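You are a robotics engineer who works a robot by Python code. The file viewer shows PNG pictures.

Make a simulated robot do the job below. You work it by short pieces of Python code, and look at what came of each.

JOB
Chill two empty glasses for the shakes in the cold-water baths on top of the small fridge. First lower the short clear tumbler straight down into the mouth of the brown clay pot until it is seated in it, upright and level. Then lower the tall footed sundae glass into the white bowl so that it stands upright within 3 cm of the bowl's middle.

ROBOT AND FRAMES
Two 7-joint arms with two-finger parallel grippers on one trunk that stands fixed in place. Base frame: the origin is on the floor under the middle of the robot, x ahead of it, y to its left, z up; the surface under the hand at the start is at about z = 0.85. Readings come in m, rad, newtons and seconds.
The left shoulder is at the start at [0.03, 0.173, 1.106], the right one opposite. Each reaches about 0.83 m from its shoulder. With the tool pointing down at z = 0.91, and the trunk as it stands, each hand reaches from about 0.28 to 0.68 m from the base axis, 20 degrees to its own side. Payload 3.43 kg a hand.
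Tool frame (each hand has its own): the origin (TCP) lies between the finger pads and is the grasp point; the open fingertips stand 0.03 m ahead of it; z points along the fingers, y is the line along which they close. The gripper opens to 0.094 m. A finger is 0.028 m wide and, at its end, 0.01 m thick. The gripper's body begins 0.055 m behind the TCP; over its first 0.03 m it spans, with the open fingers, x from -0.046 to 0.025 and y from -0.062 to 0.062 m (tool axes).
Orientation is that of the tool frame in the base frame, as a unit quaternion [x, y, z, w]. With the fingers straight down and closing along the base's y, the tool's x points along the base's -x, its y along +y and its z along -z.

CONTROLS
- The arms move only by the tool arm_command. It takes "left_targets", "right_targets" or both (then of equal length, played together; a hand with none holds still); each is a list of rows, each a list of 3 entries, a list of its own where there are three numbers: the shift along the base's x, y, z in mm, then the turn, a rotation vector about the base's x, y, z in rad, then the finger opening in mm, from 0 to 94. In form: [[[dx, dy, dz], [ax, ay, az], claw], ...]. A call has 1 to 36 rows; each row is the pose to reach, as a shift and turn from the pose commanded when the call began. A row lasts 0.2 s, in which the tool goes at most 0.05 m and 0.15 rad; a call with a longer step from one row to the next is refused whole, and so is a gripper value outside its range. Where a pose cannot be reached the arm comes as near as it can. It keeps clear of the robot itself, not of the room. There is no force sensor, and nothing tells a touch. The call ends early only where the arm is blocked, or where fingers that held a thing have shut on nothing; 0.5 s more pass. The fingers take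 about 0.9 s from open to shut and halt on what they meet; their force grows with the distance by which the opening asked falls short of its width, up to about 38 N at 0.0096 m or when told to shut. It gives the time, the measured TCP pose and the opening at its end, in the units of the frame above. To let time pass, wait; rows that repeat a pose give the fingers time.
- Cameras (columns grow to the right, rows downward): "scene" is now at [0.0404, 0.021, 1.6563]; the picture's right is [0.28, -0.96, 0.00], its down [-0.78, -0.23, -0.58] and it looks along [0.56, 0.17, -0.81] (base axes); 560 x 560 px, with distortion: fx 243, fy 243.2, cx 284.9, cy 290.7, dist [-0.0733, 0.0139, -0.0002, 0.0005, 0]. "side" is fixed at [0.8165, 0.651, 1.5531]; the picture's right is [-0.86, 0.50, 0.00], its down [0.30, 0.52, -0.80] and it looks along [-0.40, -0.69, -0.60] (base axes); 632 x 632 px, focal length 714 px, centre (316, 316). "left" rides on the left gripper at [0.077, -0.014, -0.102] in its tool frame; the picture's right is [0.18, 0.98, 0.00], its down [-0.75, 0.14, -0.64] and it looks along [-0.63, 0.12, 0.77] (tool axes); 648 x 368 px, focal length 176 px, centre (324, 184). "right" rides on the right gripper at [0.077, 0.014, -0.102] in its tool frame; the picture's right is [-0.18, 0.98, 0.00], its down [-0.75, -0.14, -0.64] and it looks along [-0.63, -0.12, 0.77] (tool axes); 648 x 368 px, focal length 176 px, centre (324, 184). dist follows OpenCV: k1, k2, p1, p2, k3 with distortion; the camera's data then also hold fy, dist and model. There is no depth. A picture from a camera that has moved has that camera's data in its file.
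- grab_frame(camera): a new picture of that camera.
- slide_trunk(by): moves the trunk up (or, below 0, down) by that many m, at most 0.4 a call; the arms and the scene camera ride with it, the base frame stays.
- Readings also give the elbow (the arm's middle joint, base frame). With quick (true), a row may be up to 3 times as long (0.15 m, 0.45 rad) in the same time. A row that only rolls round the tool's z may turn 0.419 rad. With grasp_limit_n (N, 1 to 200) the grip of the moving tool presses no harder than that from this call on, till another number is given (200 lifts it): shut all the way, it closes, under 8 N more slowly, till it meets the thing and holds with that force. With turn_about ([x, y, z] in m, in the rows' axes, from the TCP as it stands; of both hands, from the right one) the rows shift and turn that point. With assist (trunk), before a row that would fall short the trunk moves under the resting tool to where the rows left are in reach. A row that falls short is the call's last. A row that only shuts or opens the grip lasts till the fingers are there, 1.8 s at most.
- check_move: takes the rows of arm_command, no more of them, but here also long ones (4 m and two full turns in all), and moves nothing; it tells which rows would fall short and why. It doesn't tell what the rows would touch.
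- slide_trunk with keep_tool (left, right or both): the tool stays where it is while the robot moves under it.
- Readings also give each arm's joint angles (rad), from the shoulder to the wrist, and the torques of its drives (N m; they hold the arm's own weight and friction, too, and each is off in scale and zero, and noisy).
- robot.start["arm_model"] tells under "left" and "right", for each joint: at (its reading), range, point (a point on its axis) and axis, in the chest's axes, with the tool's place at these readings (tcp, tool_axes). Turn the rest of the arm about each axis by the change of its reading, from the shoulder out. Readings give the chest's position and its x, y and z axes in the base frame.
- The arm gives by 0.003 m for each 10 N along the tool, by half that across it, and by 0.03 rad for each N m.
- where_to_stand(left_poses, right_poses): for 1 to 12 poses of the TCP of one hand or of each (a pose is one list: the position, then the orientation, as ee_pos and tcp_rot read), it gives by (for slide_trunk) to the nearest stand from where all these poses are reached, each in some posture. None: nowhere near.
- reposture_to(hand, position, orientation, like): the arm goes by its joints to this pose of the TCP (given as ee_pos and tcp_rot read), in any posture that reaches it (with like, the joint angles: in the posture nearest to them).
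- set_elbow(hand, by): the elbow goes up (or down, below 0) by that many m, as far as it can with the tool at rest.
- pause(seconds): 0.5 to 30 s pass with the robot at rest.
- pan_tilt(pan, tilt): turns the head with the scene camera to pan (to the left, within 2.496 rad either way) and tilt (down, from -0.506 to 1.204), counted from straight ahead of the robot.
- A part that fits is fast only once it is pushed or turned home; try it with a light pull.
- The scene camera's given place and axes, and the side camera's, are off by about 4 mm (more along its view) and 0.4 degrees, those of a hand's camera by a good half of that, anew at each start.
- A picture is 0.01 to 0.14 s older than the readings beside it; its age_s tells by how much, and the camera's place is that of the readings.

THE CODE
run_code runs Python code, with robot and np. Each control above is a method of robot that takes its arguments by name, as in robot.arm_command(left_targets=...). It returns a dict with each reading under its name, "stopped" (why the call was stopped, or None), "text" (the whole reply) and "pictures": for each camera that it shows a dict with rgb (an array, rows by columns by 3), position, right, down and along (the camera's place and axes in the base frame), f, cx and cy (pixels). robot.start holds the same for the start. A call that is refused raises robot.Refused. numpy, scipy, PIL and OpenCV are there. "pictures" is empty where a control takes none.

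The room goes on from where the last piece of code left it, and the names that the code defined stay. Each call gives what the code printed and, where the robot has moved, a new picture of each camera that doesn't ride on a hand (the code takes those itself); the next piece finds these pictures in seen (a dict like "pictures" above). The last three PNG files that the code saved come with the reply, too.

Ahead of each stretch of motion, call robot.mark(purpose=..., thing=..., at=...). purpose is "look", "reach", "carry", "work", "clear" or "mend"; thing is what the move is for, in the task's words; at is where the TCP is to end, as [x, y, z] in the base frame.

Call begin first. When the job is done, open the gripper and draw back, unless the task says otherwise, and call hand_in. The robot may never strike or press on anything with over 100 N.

Request:
begin()

```text
The code runs in /workdir/runs/start0.
clock: 0.0
left_ee_pos: [0.393, 0.1729, 1.282]
left_tcp_rot: [0.0, 1.0, 0.0, -0.001]
left_finger_gap: 0.0941
left_joint angles: [-0.426, 0.171, -0.098, 1.367, -0.318, 1.716, 0.302]
left_joint torques: [-5.08, -6.45, 3.07, -7.76, 0.03, -0.22, -0.03]
left_elbow: [0.1121, 0.2477, 1.4081]
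right_ee_pos: [0.4675, -0.1628, 1.1812]
right_tcp_rot: [0.001, 1.0, 0.0, 0.0]
right_finger_gap: 0.0939
right_joint angles: [-0.457, 0.389, -0.311, 1.403, -0.23, 1.428, 0.206]
right_joint torques: [-4.82, -9.56, 2.96, -4.54, -0.07, -0.05, -0.07]
right_elbow: [0.1699, -0.2167, 1.3909]
trunk travel left (down, up): [-0.223, 0.187]
chest position: [-0.0006, 0.0004, 1.1065]
chest axes: [[1.0, 0.0, 0.0], [0.0, 1.0, 0.0], [0.0, 0.0, 1.0]]
head pan, tilt: [0.29, 0.949]
at 0 s; pictures: scene, side
```

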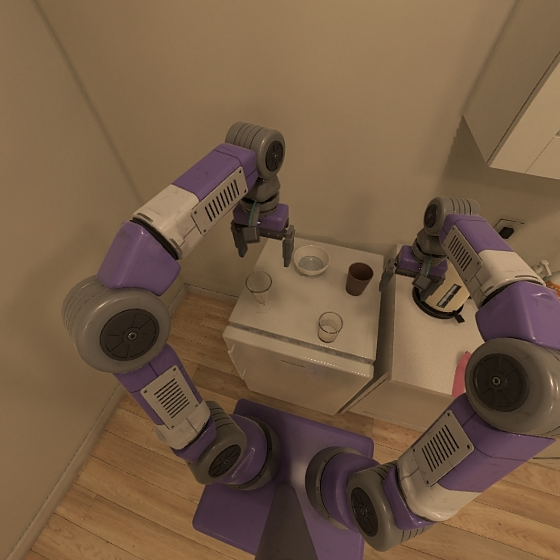

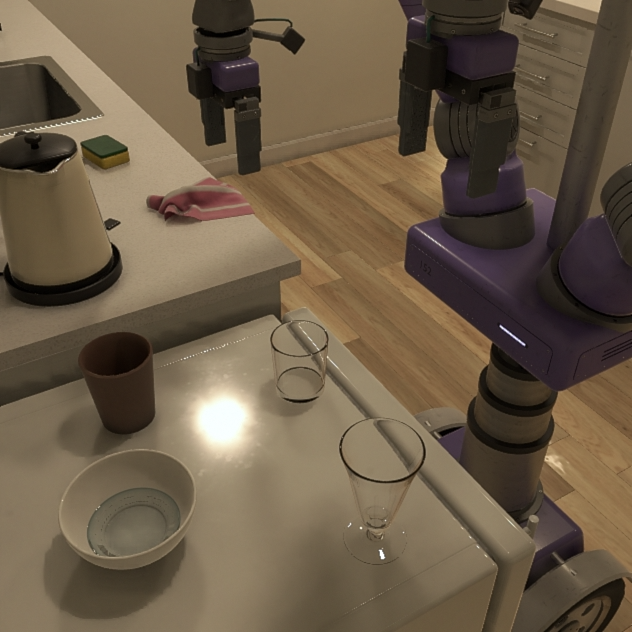

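```python
import numpy as np, cv2
from PIL import Image
print(robot.start.keys())
for k,v in robot.start.items():
    if k not in('pictures','text'): print(k,v)
P={}
for c in ['scene','side','left','right']:
    r=robot.grab_frame(camera=c)
    p=r['pictures'][c]; P[c]=p
    print(c,{k:v for k,v in p.items() if k!='rgb'})
    Image.fromarray(p['rgb']).save(f'{c}0.png')
```

```text
dict_keys(['stopped', 'text', 'clock', 'left_ee_pos', 'left_tcp_rot', 'left_finger_gap', 'left_joint angles', 'left_joint torques', 'left_elbow', 'right_ee_pos', 'right_tcp_rot', 'right_finger_gap', 'right_joint angles', 'right_joint torques', 'right_elbow', 'trunk travel left (down, up)', 'chest position', 'chest axes', 'head pan, tilt', 'pictures', 'arm_model'])
stopped None
clock 0.0
left_ee_pos [0.393, 0.1729, 1.282]
left_tcp_rot [0.0, 1.0, 0.0, -0.001]
left_finger_gap 0.0941
left_joint angles [-0.426, 0.171, -0.098, 1.367, -0.318, 1.716, 0.302]
left_joint torques [-5.08, -6.45, 3.07, -7.76, 0.03, -0.22, -0.03]
left_elbow [0.1121, 0.2477, 1.4081]
right_ee_pos [0.4675, -0.1628, 1.1812]
right_tcp_rot [0.001, 1.0, 0.0, 0.0]
right_finger_gap 0.0939
right_joint angles [-0.457, 0.389, -0.311, 1.403, -0.23, 1.428, 0.206]
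right_joint torques [-4.82, -9.56, 2.96, -4.54, -0.07, -0.05, -0.07]
right_elbow [0.1699, -0.2167, 1.3909]
trunk travel left (down, up) [-0.223, 0.187]
chest position [-0.0006, 0.0004, 1.1065]
chest axes [[1.0, 0.0, 0.0], [0.0, 1.0, 0.0], [0.0, 0.0, 1.0]]
head pan, tilt [0.29, 0.949]
arm_model {'left': {'at': [-0.42673, 0.17087, -0.09687, 1.36642, -0.318, 1.71496, 0.30212], 'range': [[-2.25147, 2.25147], [-1.46608, 2.05949], [-2.56563, 2.56563], [0.03491, 2.56563], [-2.86234, 2.86234], [-2.00713, 2.00713], [-3.00197, 3.00197]], 'point': [[0.03, 0.1192, -0.1485], [0.03, 0.1734, 0.0], [0.045, 0.1997, 0.0919], [0.113, 0.2484, 0.3045], [0.2017, 0.2324, 0.3515], [0.3929, 0.1729, 0.3806], [0.3929, 0.173, 0.3106]], 'axis': [[0.0, 0.3429, 0.9394], [0.4139, 0.8552, -0.3122], [-0.1549, -0.2718, -0.9498], [0.3251, 0.8938, -0.3088], [-0.9449, 0.294, -0.1438], [0.297, 0.9549, 0.0008], [-0.0004, -0.0007, 1.0]], 'slides': [False, False, False, False, False, False, False], 'tcp': [0.393, 0.1731, 0.1756], 'tool_axes': [[-1.0, -0.0005, -0.0004], [-0.0005, 1.0, 0.0007], [0.0004, 0.0007, -1.0]]}, 'right': {'at': [-0.45797, 0.38921, -0.31067, 1.40342, -0.23091, 1.42838, 0.20508], 'range': [[-2.25147, 2.25147], [-1.46608, 2.05949], [-2.56563, 2.56563], [0.03491, 2.56563], [-2.86234, 2.86234], [-2.00713, 2.00713], [-3.00197, 3.00197]], 'point': [[0.03, -0.1192, -0.1485], [0.03, -0.1734, 0.0], [0.0629, -0.1889, 0.0896], [0.1726, -0.2167, 0.2881], [0.2713, -0.2044, 0.3089], [0.4674, -0.1634, 0.2803], [0.4675, -0.1634, 0.2103]], 'axis': [[0.0, 0.3429, -0.9394], [-0.4421, 0.8426, 0.3076], [0.3404, -0.1596, 0.9266], [-0.1673, 0.9595, 0.2267], [0.9691, 0.2023, -0.1413], [-0.2044, 0.9789, 0.0001], [0.0005, 0.0003, -1.0]], 'slides': [False, False, False, False, False, False, False], 'tcp': [0.4675, -0.1634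, 0.0753], 'tool_axes': [[-1.0, -0.0007, -0.0005], [-0.0007, 1.0, 0.0003], [0.0005, 0.0003, -1.0]]}}
scene {'position': array([0.0404, 0.021 , 1.6563]), 'right': array([ 0.285 , -0.9585,  0.    ]), 'down': array([-0.7796, -0.2318, -0.5818]), 'along': array([ 0.5577,  0.1658, -0.8133]), 'f': 243.0, 'cx': 284.9, 'cy': 290.7, 'fy': 243.2, 'dist': array([-0.0733,  0.0139, -0.0002,  0.0005,  0.    ]), 'model': 'radial', 'age_s': 0.049}
side {'position': array([0.8165, 0.651 , 1.5531]), 'right': array([-0.8646,  0.5024,  0.    ]), 'down': array([ 0.3024,  0.5204, -0.7986]), 'along': array([-0.4012, -0.6905, -0.6019]), 'f': 713.9, 'cx': 316.0, 'cy': 316.0, 'age_s': 0.05}
left {'position': array([0.3153, 0.1589, 1.3824]), 'right': array([-1.843e-01,  9.829e-01, -5.000e-04]), 'down': array([0.7523, 0.1414, 0.6435]), 'along': array([ 0.6325,  0.1182, -0.7655]), 'f': 175.5, 'cx': 324.0, 'cy': 184.0, 'age_s': 0.033}
right {'position': array([ 0.3909, -0.1491,  1.2833]), 'right': array([ 1.844e-01,  9.828e-01, -4.000e-04]), 'down': array([ 0.7537, -0.1412,  0.642 ]), 'along': array([ 0.6308, -0.1187, -0.7668]), 'f': 175.5, 'cx': 324.0, 'cy': 184.0, 'age_s': 0.021}
at 0 s; pictures: side0.png, left0.png, right0.png
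```

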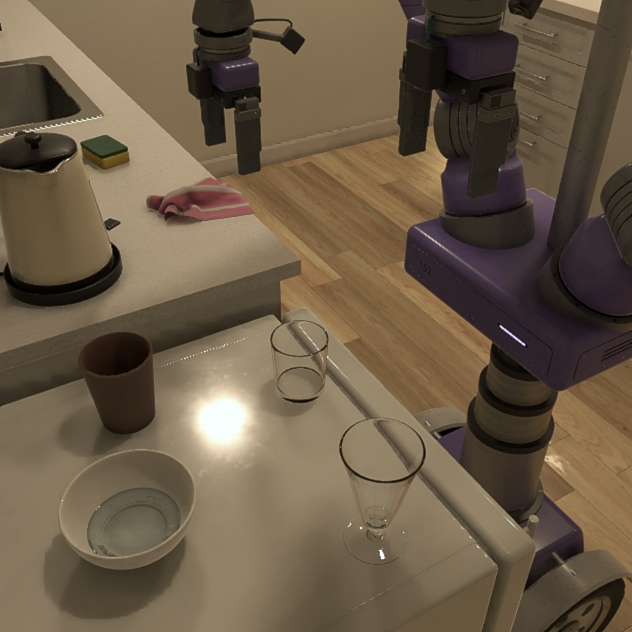

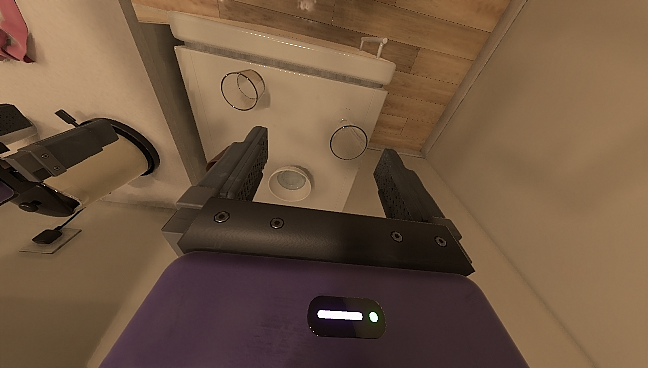

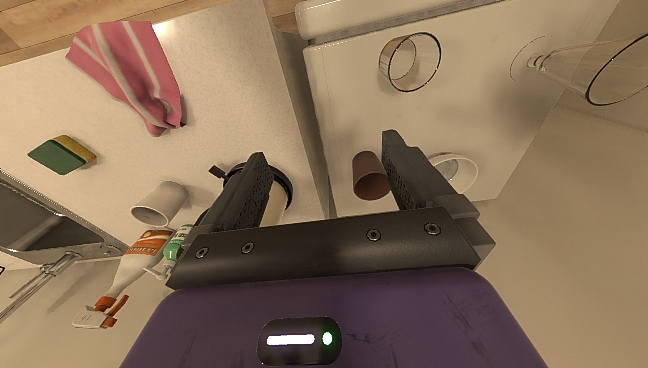

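```python
def crop(p,x0,y0,x1,y1,s,name,grid=10,gain=1.0):
    im=p['rgb'][y0:y1,x0:x1].astype(float)*gain
    im=cv2.resize(np.clip(im,0,255).astype(np.uint8),None,fx=s,fy=s,interpolation=cv2.INTER_CUBIC)
    im=np.ascontiguousarray(im)
    for x in range((x0//grid+1)*grid,x1,grid):
        X=int((x-x0+0.5)*s); cv2.line(im,(X,0),(X,8),(255,255,0),1)
        if x%(2*grid)==0: cv2.putText(im,str(x),(X-12,20),0,0.4,(255,255,0),1)
    for y in range((y0//grid+1)*grid,y1,grid):
        Y=int((y-y0+0.5)*s); cv2.line(im,(0,Y),(8,Y),(255,255,0),1)
        if y%(2*grid)==0: cv2.putText(im,str(y),(10,Y+4),0,0.4,(255,255,0),1)
    if name: Image.fromarray(im).save(name)
    return im
crop(P['side'],50,315,210,445,6,'a.png',gain=1.5)
crop(P['side'],240,300,360,420,8,'b.png',gain=1.3)
crop(P['scene'],230,230,390,360,6,'c.png',gain=1.3)
```

```text
at 0 s; pictures: a.png, b.png, c.png
```

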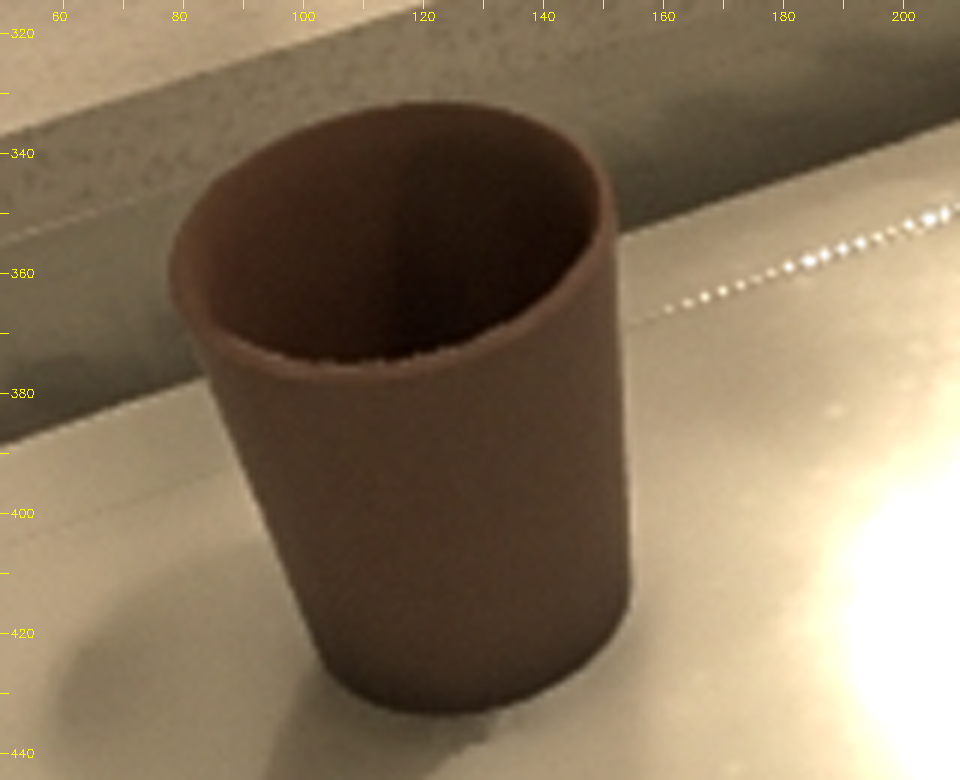

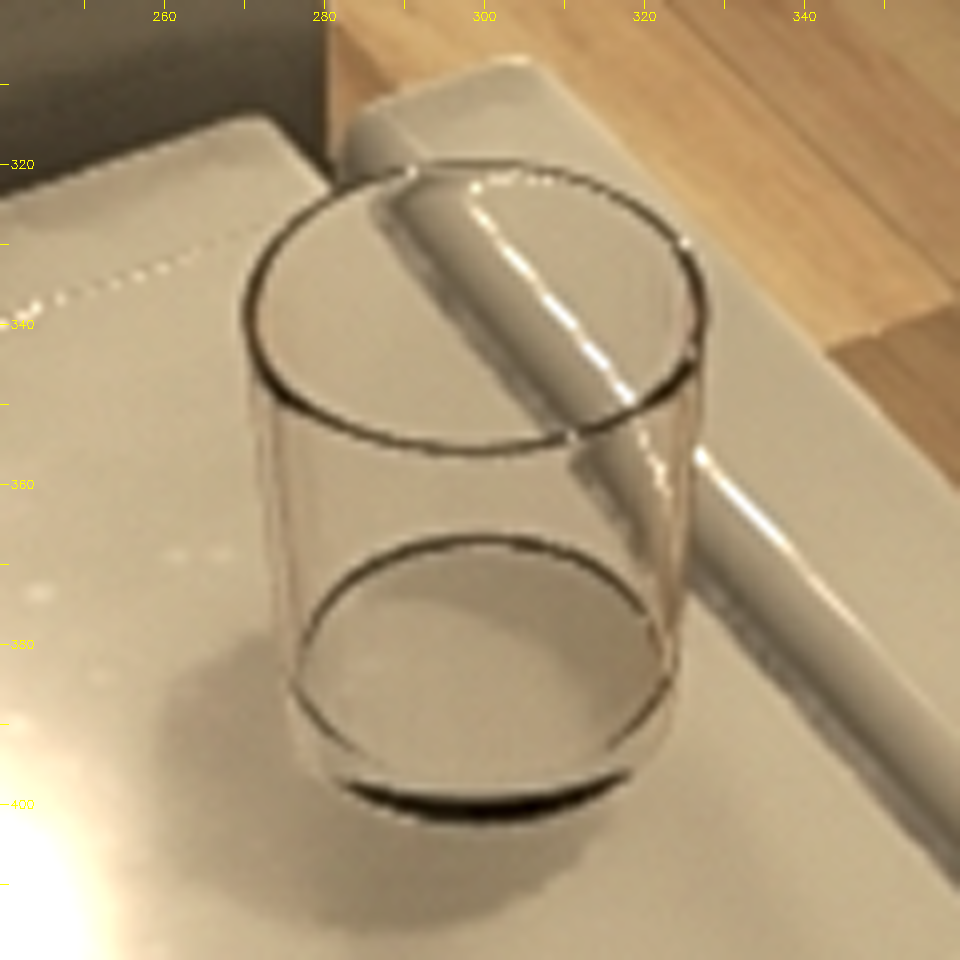

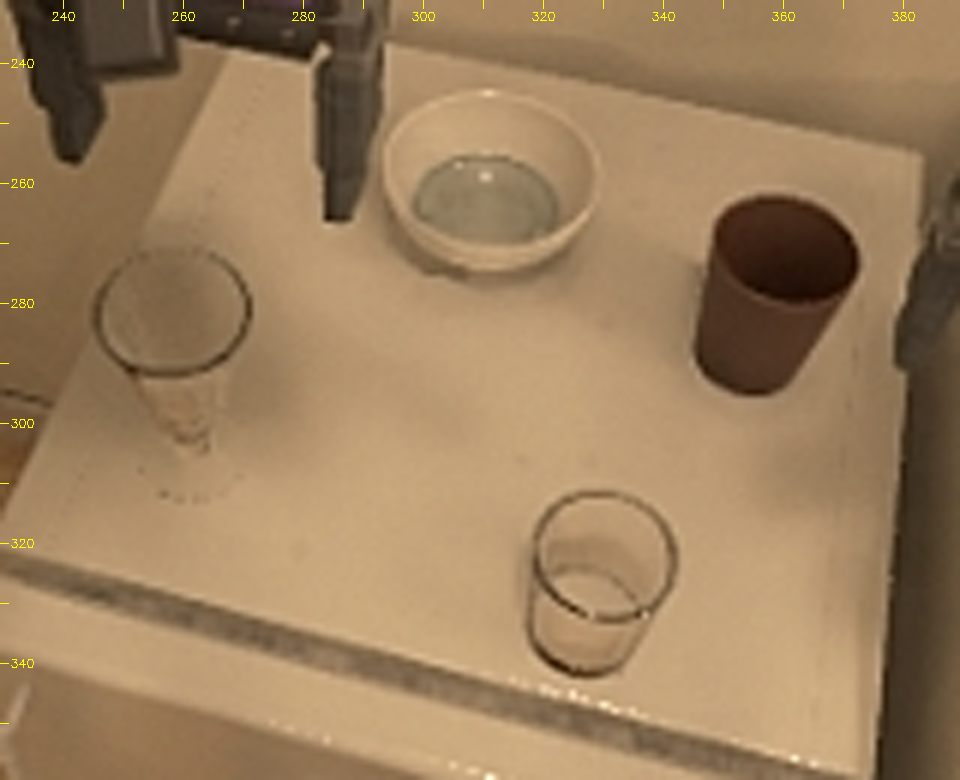

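```python
crop(P['side'],310,405,460,580,6,'a.png',gain=1.4)
crop(P['side'],45,435,215,585,6,'b.png',gain=1.4)
crop(P['right'],340,20,500,210,6,'c.png',gain=1.4)
```

```text
at 0 s; pictures: a.png, b.png, c.png
```

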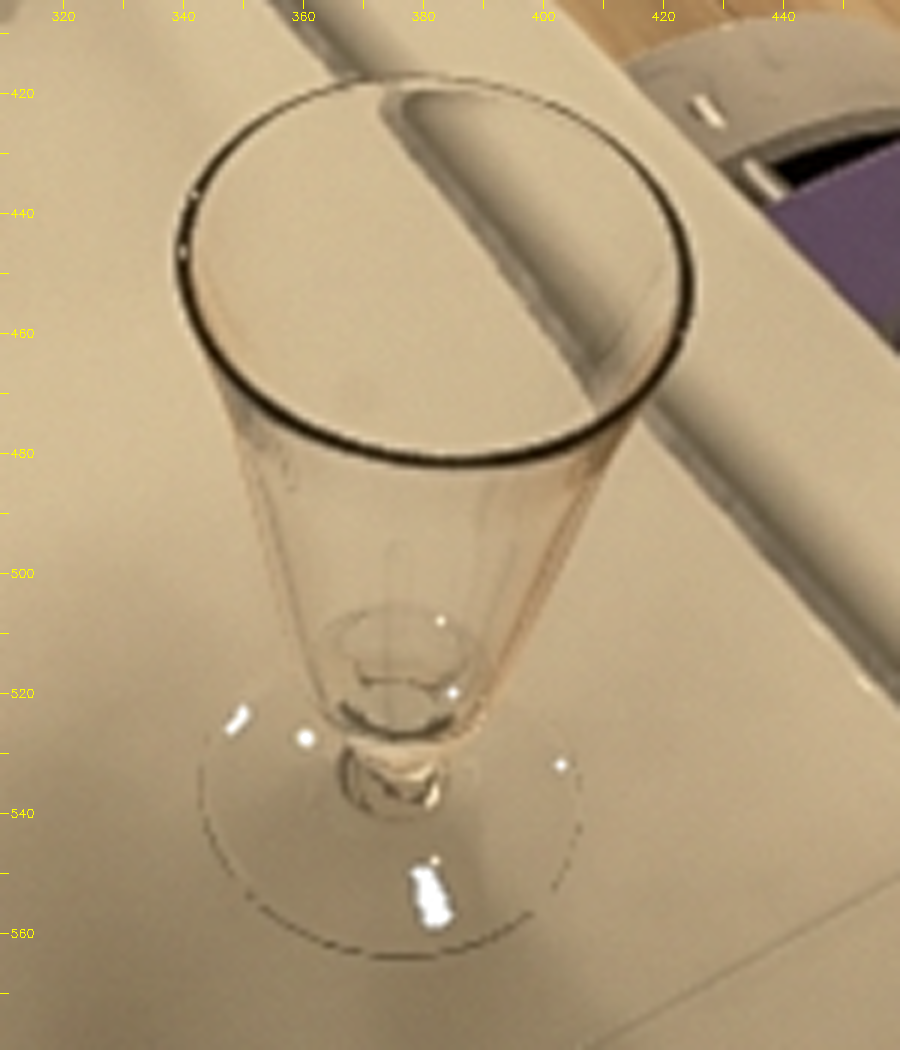

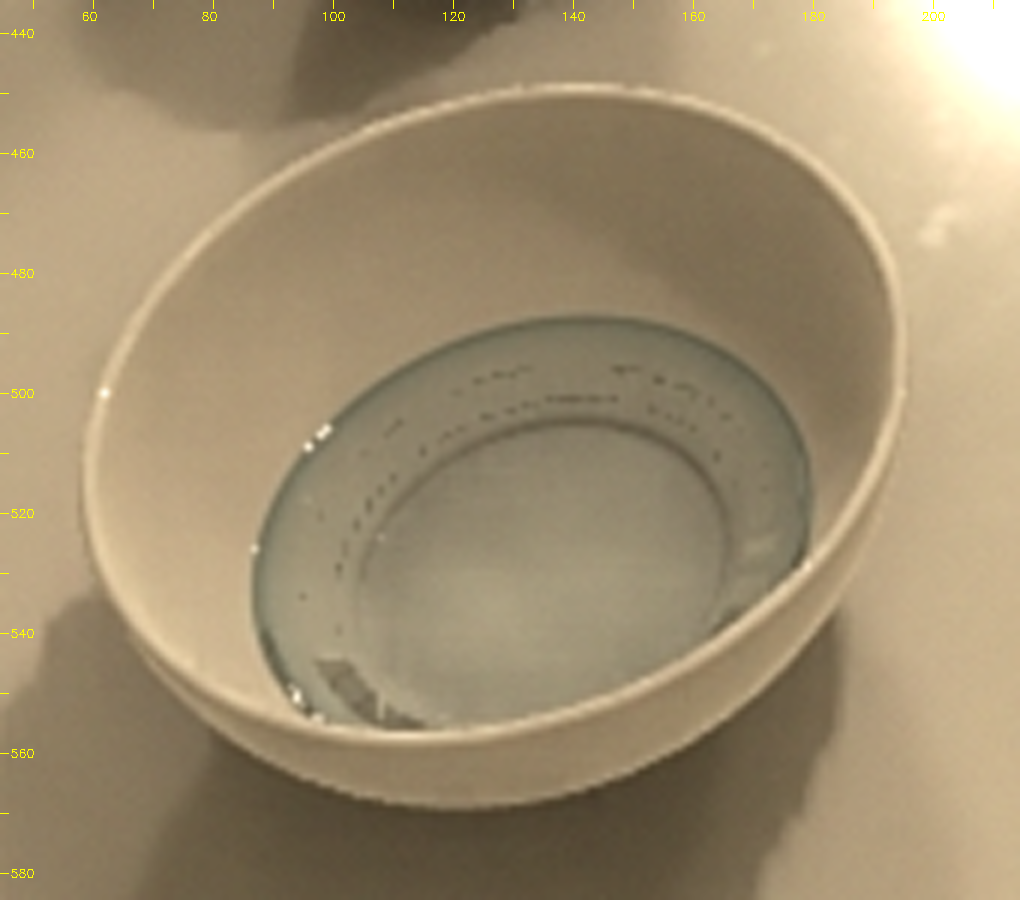

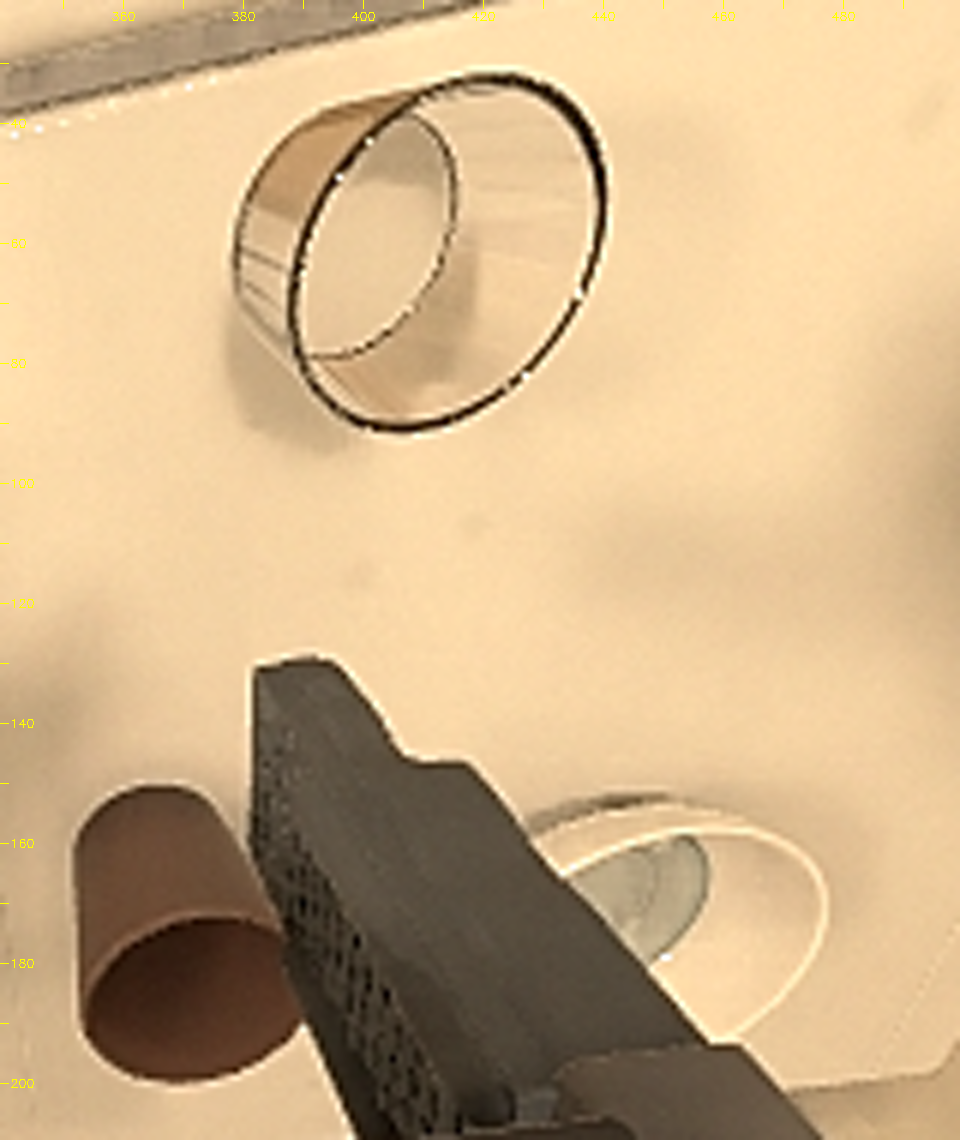

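```python
crop(P['left'],205,55,385,215,6,'a.png',gain=1.6)
crop(P['right'],495,15,648,120,6,'b.png',gain=1.4)
```

```text
at 0 s; pictures: a.png, b.png
```

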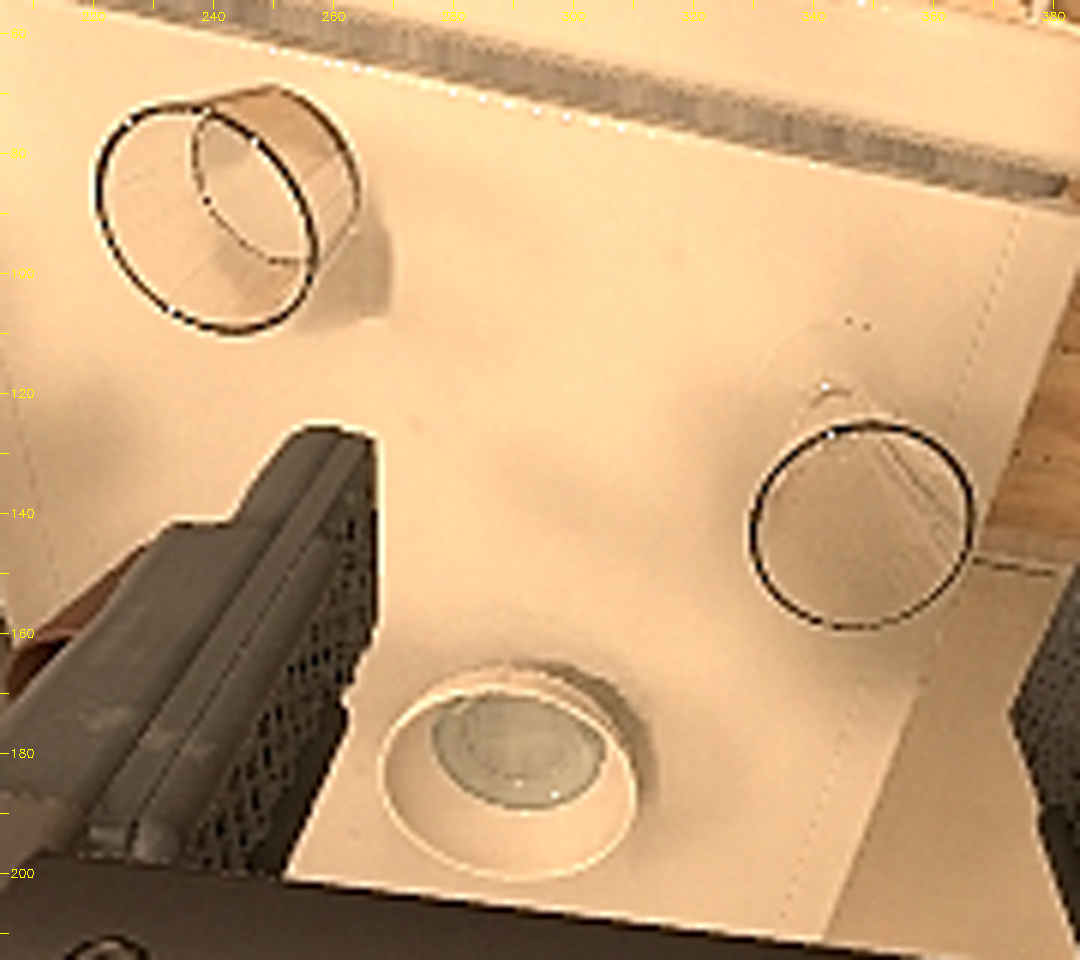

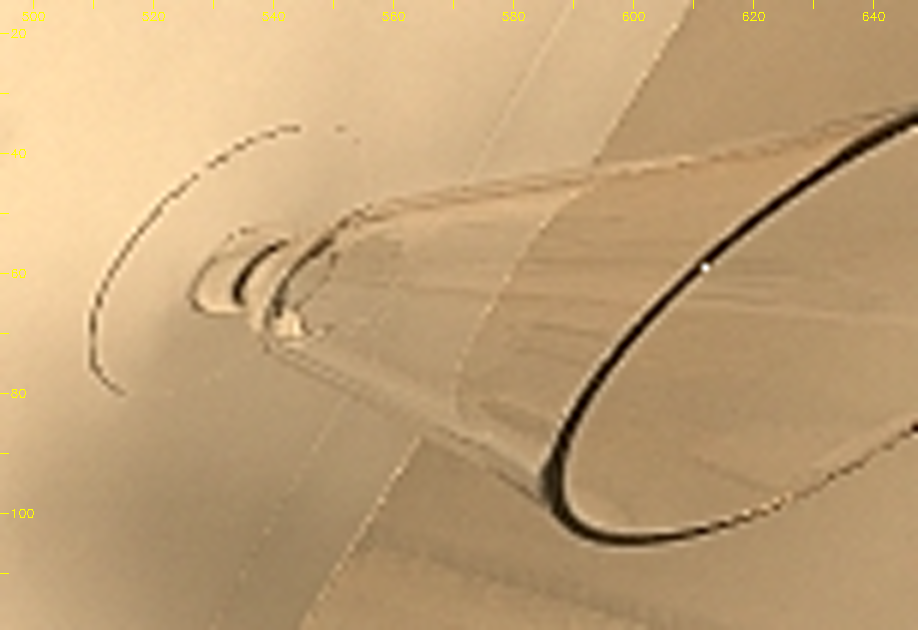

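```python
from scipy.optimize import least_squares
from scipy.spatial.transform import Rotation as Rot
def camRT(p,d=None):
    R=np.array([p['right'],p['down'],p['along']],float); t=np.array(p['position'],float)
    U,_,Vt=np.linalg.svd(R); R=U@Vt
    if d is not None:
        t=t+R.T@d[:3]; R=Rot.from_rotvec(d[3:6]).as_matrix()@R
    return R,t
def proj(p,X,d=None):
    R,t=camRT(p,d); Y=(np.atleast_2d(X)-t)@R.T
    x=Y[:,0]/Y[:,2]; y=Y[:,1]/Y[:,2]
    if 'dist' in p:
        k1,k2,p1,p2,k3=p['dist']; r2=x*x+y*y; f=1+k1*r2+k2*r2**2+k3*r2**3
        x,y=x*f+2*p1*x*y+p2*(r2+2*x*x), y*f+p1*(r2+2*y*y)+2*p2*x*y
    return np.c_[p['f']*x+p['cx'],p.get('fy',p['f'])*y+p['cy']]
def ray(p,uv,d=None):
    R,t=camRT(p,d); uv=np.atleast_2d(uv).astype(float)
    K=np.array([[p['f'],0,p['cx']],[0,p.get('fy',p['f']),p['cy']],[0,0,1]])
    n=cv2.undistortPoints(uv[:,None,:],K,np.array(p.get('dist',np.zeros(5)),float))[:,0]
    D=np.c_[n,np.ones(len(n))]@R
    return t,D/np.linalg.norm(D,axis=1)[:,None]
def onz(p,uv,z,d=None):
    t,D=ray(p,uv,d); return t+D*((z-t[2])/D[:,2])[:,None]
TH=np.linspace(0,2*np.pi,241)
def circ(c): return np.c_[c[0]+c[3]*np.cos(TH),c[1]+c[3]*np.sin(TH),np.full_like(TH,c[2])]
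def dpoly(Q,pts):
    A=Q[:-1];B=Q[1:];AB=B-A
    AP=pts[:,None,:]-A[None]
    tt=np.clip((AP*AB).sum(-1)/(AB**2).sum(-1),0,1)
    dv=AP-tt[...,None]*AB; dd=np.linalg.norm(dv,axis=-1); i=dd.argmin(1); k=np.arange(len(pts))
    sg=np.sign(AB[i,0]*dv[k,i,1]-AB[i,1]*dv[k,i,0])
    return dd[k,i]*sg
def C(x0,y0,s,pts): return np.array(pts,float)/s+[x0,y0]
obs=[]
obs.append(('tum','side',C(240,300,8,[(248,320),(275,235),(340,188),(480,163),(600,182),(680,240),(704,310),(680,375),(620,420),(480,452),(370,440),(285,397)])))
obs.append(('tum','scene',C(230,230,6,[(535,555),(552,512),(600,492),(650,508),(676,560),(660,603),(620,619),(560,602)])))
obs.append(('tum','right',C(340,20,6,[(293,305),(315,215),(370,142),(430,95),(500,79),(570,110),(602,195),(580,293),(525,375),(460,416),(400,428),(330,402)])))
obs.append(('tum','left',C(205,55,6,[(99,195),(125,127),(180,107),(255,141),(300,195),(315,255),(290,312),(235,331),(172,310),(120,258)])))
obs.append(('sun','side',C(310,405,6,[(183,260),(215,165),(300,100),(410,76),(540,100),(640,175),(687,280),(660,380),(570,445),(455,462),(320,438),(225,365)])))
obs.append(('sun','scene',C(230,230,6,[(97,318),(120,268),(175,248),(230,266),(250,310),(228,355),(170,376),(118,360)])))
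obs.append(('sun','left',C(205,55,6,[(753,530),(785,462),(870,425),(940,447),(972,520),(940,595),(855,628),(785,602)])))
obs.append(('sun','right',C(495,15,6,[(900,125),(800,190),(705,267),(620,362),(565,450),(560,510),(630,541),(720,527),(810,490),(900,438)])))
# outer edge of the pot's rim
obs.append(('pot','side',C(50,315,6,[(169,270),(205,187),(300,127),(430,101),(530,115),(595,160),(615,215),(180,312)])))
obs.append(('pot','scene',C(230,230,6,[(712,235),(735,205),(778,195),(830,211),(859,258)])))
obs.append(('pot','right',C(340,20,6,[(82,1020),(110,1063),(180,1083),(250,1066),(295,1030)])))
obs.append(('poti','side',C(50,315,6,[(215,325),(270,353),(350,362),(440,350),(520,315),(575,265),(599,205),(580,160)])))
obs.append(('poti','scene',C(230,230,6,[(716,255),(745,288),(795,302),(840,288)])))
obs.append(('poti','right',C(340,20,6,[(88,1005),(115,958),(165,927),(215,918),(270,930)])))
obs.append(('bowl','side',C(45,435,6,[(90,480),(105,392),(185,258),(330,148),(450,105),(580,90),(720,112),(840,195),(900,340),(880,460),(805,568),(660,675),(520,725),(390,738),(240,710),(130,620)])))
obs.append(('bowl','scene',C(230,230,6,[(385,165),(415,113),(487,92),(560,115),(597,175),(570,230),(495,255),(420,228)])))
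obs.append(('bowl','left',C(205,55,6,[(382,775),(420,708),(500,687),(590,718),(636,800),(595,862),(520,880),(425,848)])))
obs.append(('bowl','right',C(340,20,6,[(570,872),(640,838),(720,827),(790,848),(826,905),(800,980),(735,1037)])))
obs.append(('water','side',C(45,435,6,[(252,590),(275,495),(350,405),(460,338),(590,315),(710,343),(790,415),(812,500),(275,675)])))
obs.append(('water','scene',C(230,230,6,[(413,205),(435,170),(485,155),(535,172),(557,210)])))
obs.append(('water','left',C(205,55,6,[(433,740),(460,785),(525,808),(585,790),(606,755)])))
names=['tum','sun','pot','poti','bowl','water']; cams=['side','scene','left','right']
init={'tum':[.43,0,.93,.04],'sun':[.43,.25,1.02,.04],'pot':[.63,-.04,.95,.045],'poti':[.63,-.04,.95,.04],'bowl':[.66,.12,.91,.07],'water':[.66,.12,.87,.05]}
sig={'side':(.004,.007),'scene':(.004,.007),'left':(.0022,.004),'right':(.0022,.004)}
def res(v):
    r=[]
    n=len(names)*4
    for nm,c,pts in obs:
        cc=v[names.index(nm)*4:][:4]; d=v[n+cams.index(c)*6:][:6]
        r.append(dpoly(proj(P[c],circ(cc),d),pts)/0.4)
    for i,c in enumerate(cams):
        d=v[n+i*6:][:6]; r.append(d[:3]/sig[c][0]*1.5); r.append(d[3:]/sig[c][1]*1.5)
    return np.concatenate(r)
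for nm in names:
    pts=[o[2] for o in obs if o[0]==nm and o[1]=='side'][0]
    init[nm][:2]=onz(P['side'],pts,init[nm][2]).mean(0)[:2]
v0=np.r_[np.concatenate([init[n] for n in names]),np.zeros(24)]
s=least_squares(res,v0,x_scale=0.001)
cov=np.linalg.inv(s.jac.T@s.jac); sd=np.sqrt(np.diag(cov))
np.set_printoptions(precision=4,suppress=True,linewidth=150)
F={}
for i,n in enumerate(names): F[n]=s.x[4*i:4*i+4]; print(n,F[n],sd[4*i:4*i+4])
Dc={c:s.x[len(names)*4+6*i:][:6] for i,c in enumerate(cams)}
print(Dc, np.sqrt(np.mean(s.fun**2)))
```

```text
tum [ 0.4495 -0.0145  0.9421  0.0391] [0.0012 0.0012 0.0018 0.0002]
sun [0.4994 0.2517 1.0017 0.0438] [0.0012 0.0012 0.0016 0.0002]
pot [ 0.6816 -0.0846  0.9603  0.0466] [0.0015 0.0014 0.0019 0.0003]
poti [ 0.6818 -0.0841  0.9626  0.0433] [0.0015 0.0014 0.0018 0.0004]
bowl [0.7372 0.1136 0.9188 0.0731] [0.0016 0.0013 0.0019 0.0003]
water [0.7373 0.1135 0.8764 0.0519] [0.0016 0.0015 0.0022 0.0003]
{'side': array([ 0.0023, -0.0035, -0.0016,  0.0042, -0.0034,  0.0013]), 'scene': array([-0.0013,  0.0003,  0.0005, -0.0007,  0.0004, -0.0017]), 'left': array([-0.001 ,  0.0017, -0.0006,  0.0014,  0.0022, -0.0004]), 'right': array([ 0.0002, -0.0019,  0.0018, -0.0034,  0.0013,  0.0036])} 0.7982705266208364
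at 0 s; pictures: none, as the robot has not moved
```

```python
def fit_zr(ax,ob,z0,r0):
    def f(v): return np.concatenate([dpoly(proj(P[c],circ([ax[0],ax[1],v[0],v[1]]),Dc[c]),pts) for c,pts in ob])
    s=least_squares(f,[z0,r0],x_scale=.001); return s.x,np.round(s.fun,1)
print('pot base',fit_zr(F['pot'],[('side',C(50,315,6,[(325,665),(370,702),(440,716),(520,700),(590,660),(628,605)])),('scene',C(230,230,6,[(696,355),(715,383),(752,395),(790,382)])),('right',C(340,20,6,[(76,845),(110,801),(160,785),(205,800)]))],.85,.035))
print('tum base',fit_zr(F['tum'],[('side',C(240,300,8,[(335,783),(400,813),(480,825),(560,812),(630,778)])),('scene',C(230,230,6,[(535,648),(580,676),(620,667)])),('right',C(340,20,6,[(233,265),(245,195),(280,140)])),('left',C(205,55,6,[(290,88),(335,130),(361,195)]))],.85,.035))
print('tum inner floor',fit_zr(F['tum'],[('side',C(240,300,8,[(300,660),(335,595),(400,553),(480,540),(570,556),(640,610),(668,680),(620,740),(345,742)])),('right',C(340,20,6,[(410,115),(445,145),(456,200),(440,270),(400,325),(330,357)])),('left',C(205,55,6,[(195,160),(207,202),(250,250),(290,262)]))],.85,.035))
print('sun foot',fit_zr(F['sun'],[('side',C(310,405,6,[(200,790),(215,850),(265,908),(330,945),(400,958),(470,947),(530,915),(570,855),(581,800)])),('right',C(495,15,6,[(295,128),(220,160),(150,220),(100,295),(93,350),(120,392)]))],.85,.035))
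print('bowl floor',fit_zr(F['bowl'],[('side',C(45,435,6,[(360,580),(400,505),(470,450),(570,420),(660,437),(715,490),(728,550)]))],.86,.035))
def sil(ax,c,pts):
    t,D=ray(P[c],pts,Dc[c]); out=[]
    for d in D:
        k=np.dot(ax[:2]-t[:2],d[:2])/np.dot(d[:2],d[:2]); X=t+k*d
        out.append((X[2],np.linalg.norm(X[:2]-ax[:2])))
    return np.array(out)
print('pot',sil(F['pot'],'side',C(50,315,6,[(205,375),(260,510),(315,645),(619,270),(625,430),(631,580)])))
print('tum',sil(F['tum'],'side',C(240,300,8,[(248,400),(268,570),(288,725),(703,400),(690,560),(677,715)])))
print('sun',sil(F['sun'],'side',C(310,405,6,[(215,380),(265,540),(315,700),(645,420),(570,570),(490,720)])))
print('sun',sil(F['sun'],'right',C(495,15,6,[(800,137),(600,165),(370,203),(530,493),(420,435),(280,357)])))
for c in ['side','scene']:
    pass
print('fridge corners',onz(P['side'],[(272,315),(497,570),(305,307),(533,545)],.85,Dc['side']))
print('fridge back',onz(P['scene'],C(230,230,6,[(922,155),(400,42),(230,52),(875,770)]),.85,Dc['scene']))
def tri(obs):
    A=np.zeros((3,3));b=np.zeros(3)
    for p,uv,d in obs:
        t,D=ray(p,uv,d);M=np.eye(3)-np.outer(D[0],D[0]);A+=M;b+=M@t
    return np.linalg.solve(A,b)
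print('counter corner',tri([(P['side'],(300,261),Dc['side']),(P['scene'],(391,378),Dc['scene'])]))
crop(P['side'],0,110,160,320,5,'a.png',gain=1.3)
crop(P['scene'],370,150,560,400,4,'b.png',gain=1.3)
crop(P['left'],0,90,180,270,5,'c.png',gain=1.5)
```

```text
pot base (array([0.8498, 0.0355]), array([ 0. ,  0.1,  0.2, -0.1,  0.1,  0.3, -0.3, -0.3, -0.5, -0.1,  0. , -0.2, -0.1, -0.1]))
tum base (array([0.8527, 0.035 ]), array([ 0.2, -0.1,  0. , -0.1,  0.2, -0.4, -0.4, -0.3, -0.3,  0.2,  0.6,  0.3, -0.6, -0.2]))
tum inner floor (array([0.8598, 0.0333]), array([-0.6, -0.8, -0.3, -0.4, -0.5, -1. ,  0.5, -0.4, -0.8,  0.4,  1. ,  0.6,  0.5,  0.5, -0. ,  0.6,  0.5,  0.5,  0.1]))
sun foot (array([0.8527, 0.0367]), array([-0.2, -0. , -0.4, -0.1,  0.1,  0.1,  0.3, -0.1,  0.3,  0.1,  0.1,  0.1,  0.3, -0.3, -0.1]))
bowl floor (array([0.8653, 0.0348]), array([-0. , -0.3, -0.3,  0.3,  0.3,  0.1, -0.1]))
pot [[0.9356 0.0442]
 [0.8938 0.0401]
 [0.8496 0.0359]
 [0.9393 0.0453]
 [0.8925 0.0404]
 [0.8461 0.0357]]
tum [[0.9231 0.0395]
 [0.8837 0.0374]
 [0.8461 0.035 ]
 [0.9215 0.0392]
 [0.8845 0.0373]
 [0.847  0.0354]]
sun [[0.9685 0.0369]
 [0.9247 0.0265]
 [0.8783 0.0154]
 [0.9707 0.0389]
 [0.9263 0.0292]
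 [0.8787 0.0178]]
sun [[0.9679 0.0341]
 [0.9338 0.0286]
 [0.8836 0.0191]
 [0.9795 0.0382]
 [0.9447 0.0312]
 [0.8907 0.0194]]
fridge corners [[ 0.4047 -0.1888  0.85  ]
 [ 0.4048  0.3549  0.85  ]
 [ 0.347  -0.1809  0.85  ]
 [ 0.3469  0.3511  0.85  ]]
fridge back [[ 0.9115 -0.1933  0.85  ]
 [ 0.9175  0.2234  0.85  ]
 [ 0.8674  0.3519  0.85  ]
 [ 0.4074 -0.1944  0.85  ]]
counter corner [ 0.3294 -0.2291  0.9086]
at 0 s; pictures: a.png, b.png, c.png
```

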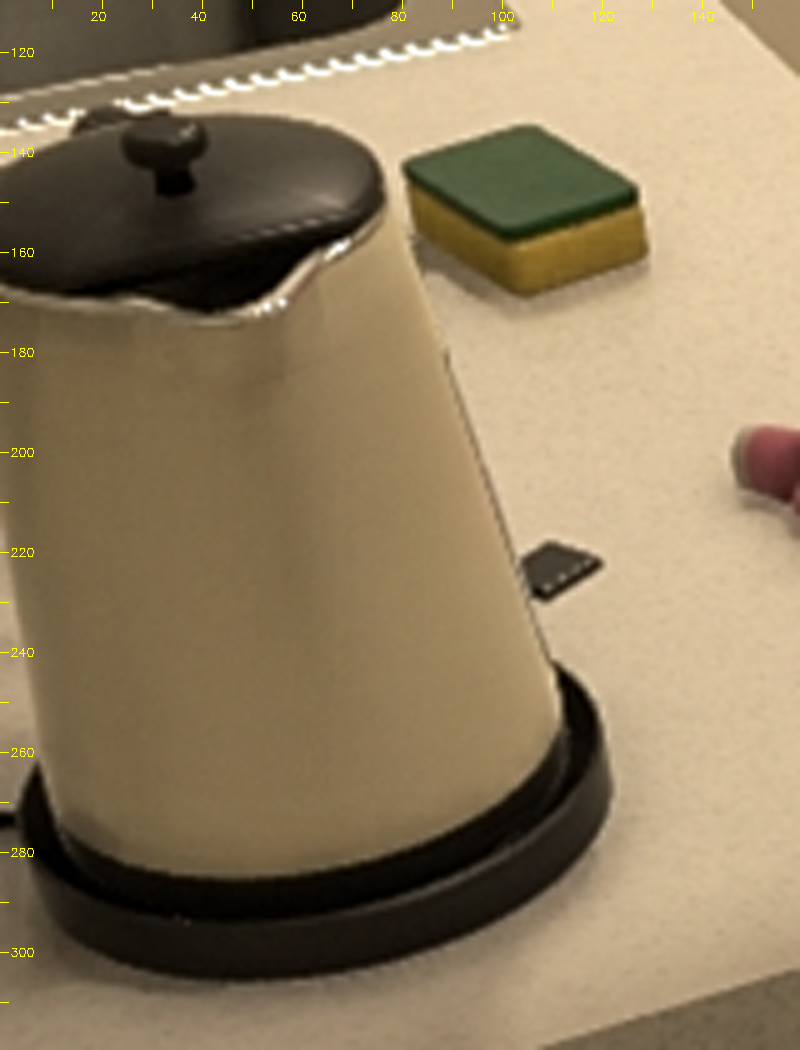

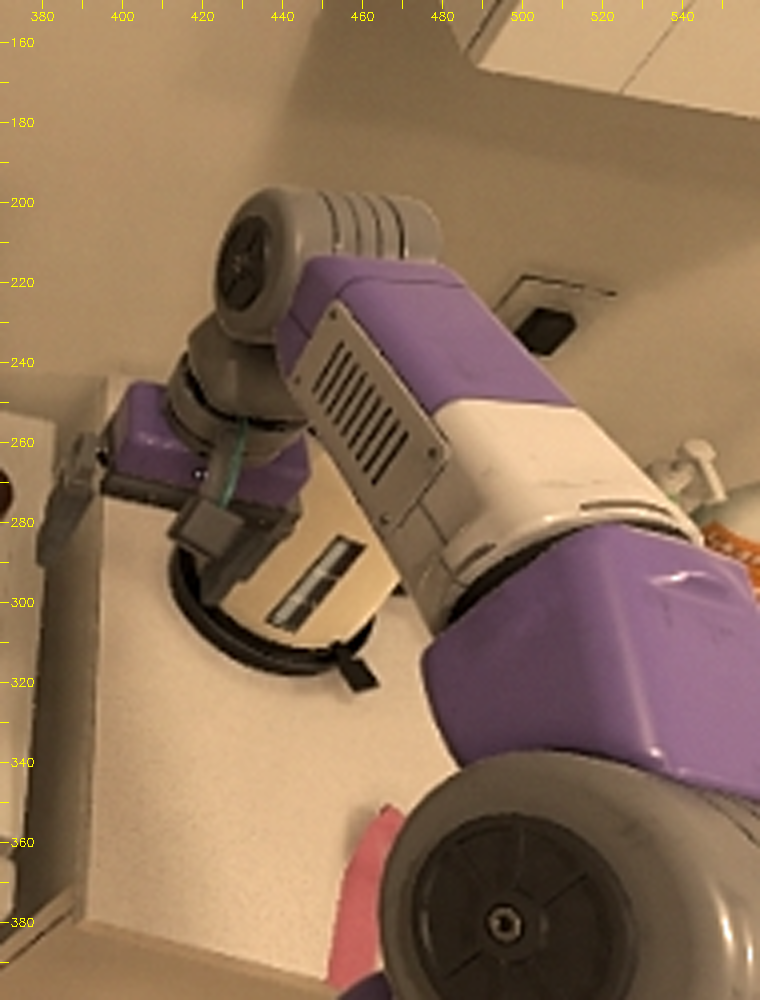

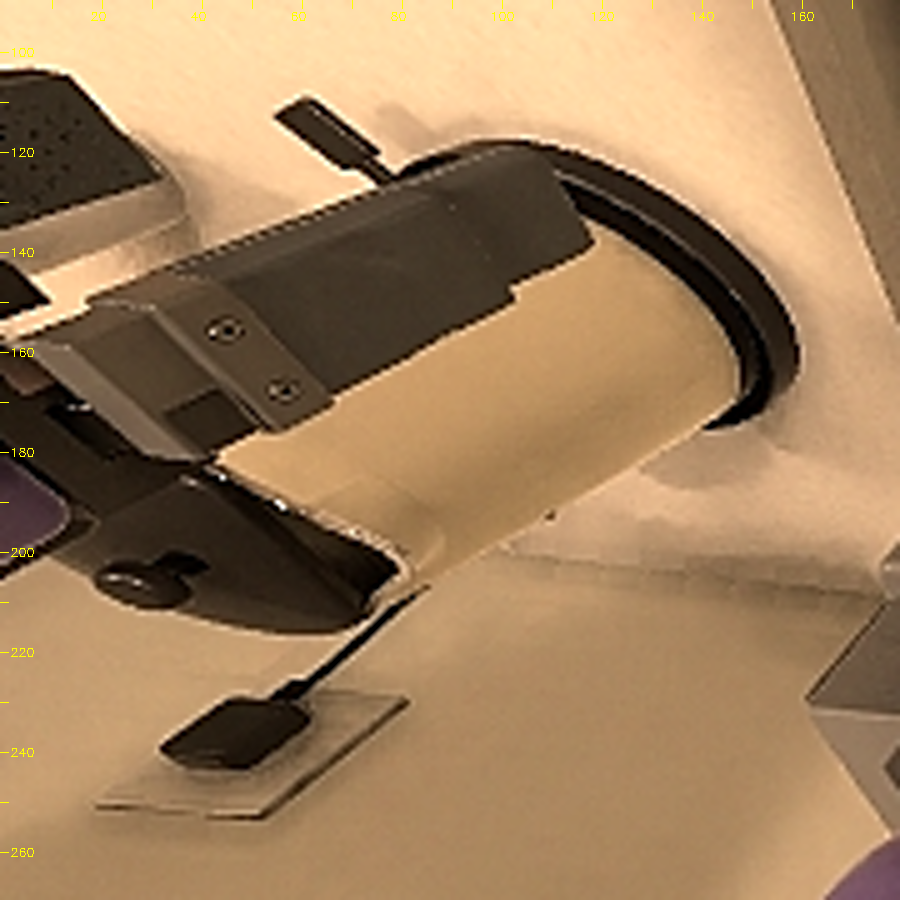

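```python
def avg_frame(c,n=6):
    ps=[robot.grab_frame(camera=c)['pictures'][c] for _ in range(n)]
    p=dict(ps[-1]); p['rgb']=np.mean([q['rgb'].astype(float) for q in ps],0); return p
for c in cams: P[c]=avg_frame(c)
def draw(im,p,X,x0,y0,s,d=None,col=(0,255,0),closed=False):
    q=(proj(p,X,d)-[x0,y0])*s
    cv2.polylines(im,[np.round(q*16).astype(np.int32)],closed,col,1,cv2.LINE_AA,4)
def finger_outline(pos,quat,gap):
    R=Rot.from_quat(quat).as_matrix(); out=[]
    for sg in(1,-1):
        y=sg*gap/2
        out.append(np.array([[-.014,y,-.04],[-.014,y,.03],[.014,y,.03],[.014,y,-.04]])@R.T+pos)
        out.append(np.array([[-.014,y,.03],[-.014,y+sg*.01,.03],[.014,y+sg*.01,.03],[.014,y,.03]])@R.T+pos)
    return out
S=robot.start
im=crop(P['side'],170,0,320,190,6,None,gain=2)
for X in finger_outline(S['right_ee_pos'],S['right_tcp_rot'],.094): draw(im,P['side'],X,170,0,6,Dc['side'])
Image.fromarray(im).save('a.png')
im=crop(P['side'],385,20,545,210,6,None,gain=2)
for X in finger_outline(S['left_ee_pos'],S['left_tcp_rot'],.094): draw(im,P['side'],X,385,20,6,Dc['side'])
Image.fromarray(im).save('b.png')
im=crop(P['right'],190,110,470,250,5,None,gain=2)
for X in finger_outline(S['right_ee_pos'],S['right_tcp_rot'],.094): draw(im,P['right'],X,190,110,5,None)
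Image.fromarray(im).save('c.png')
```

```text
at 0 s; pictures: a.png, b.png, c.png
```

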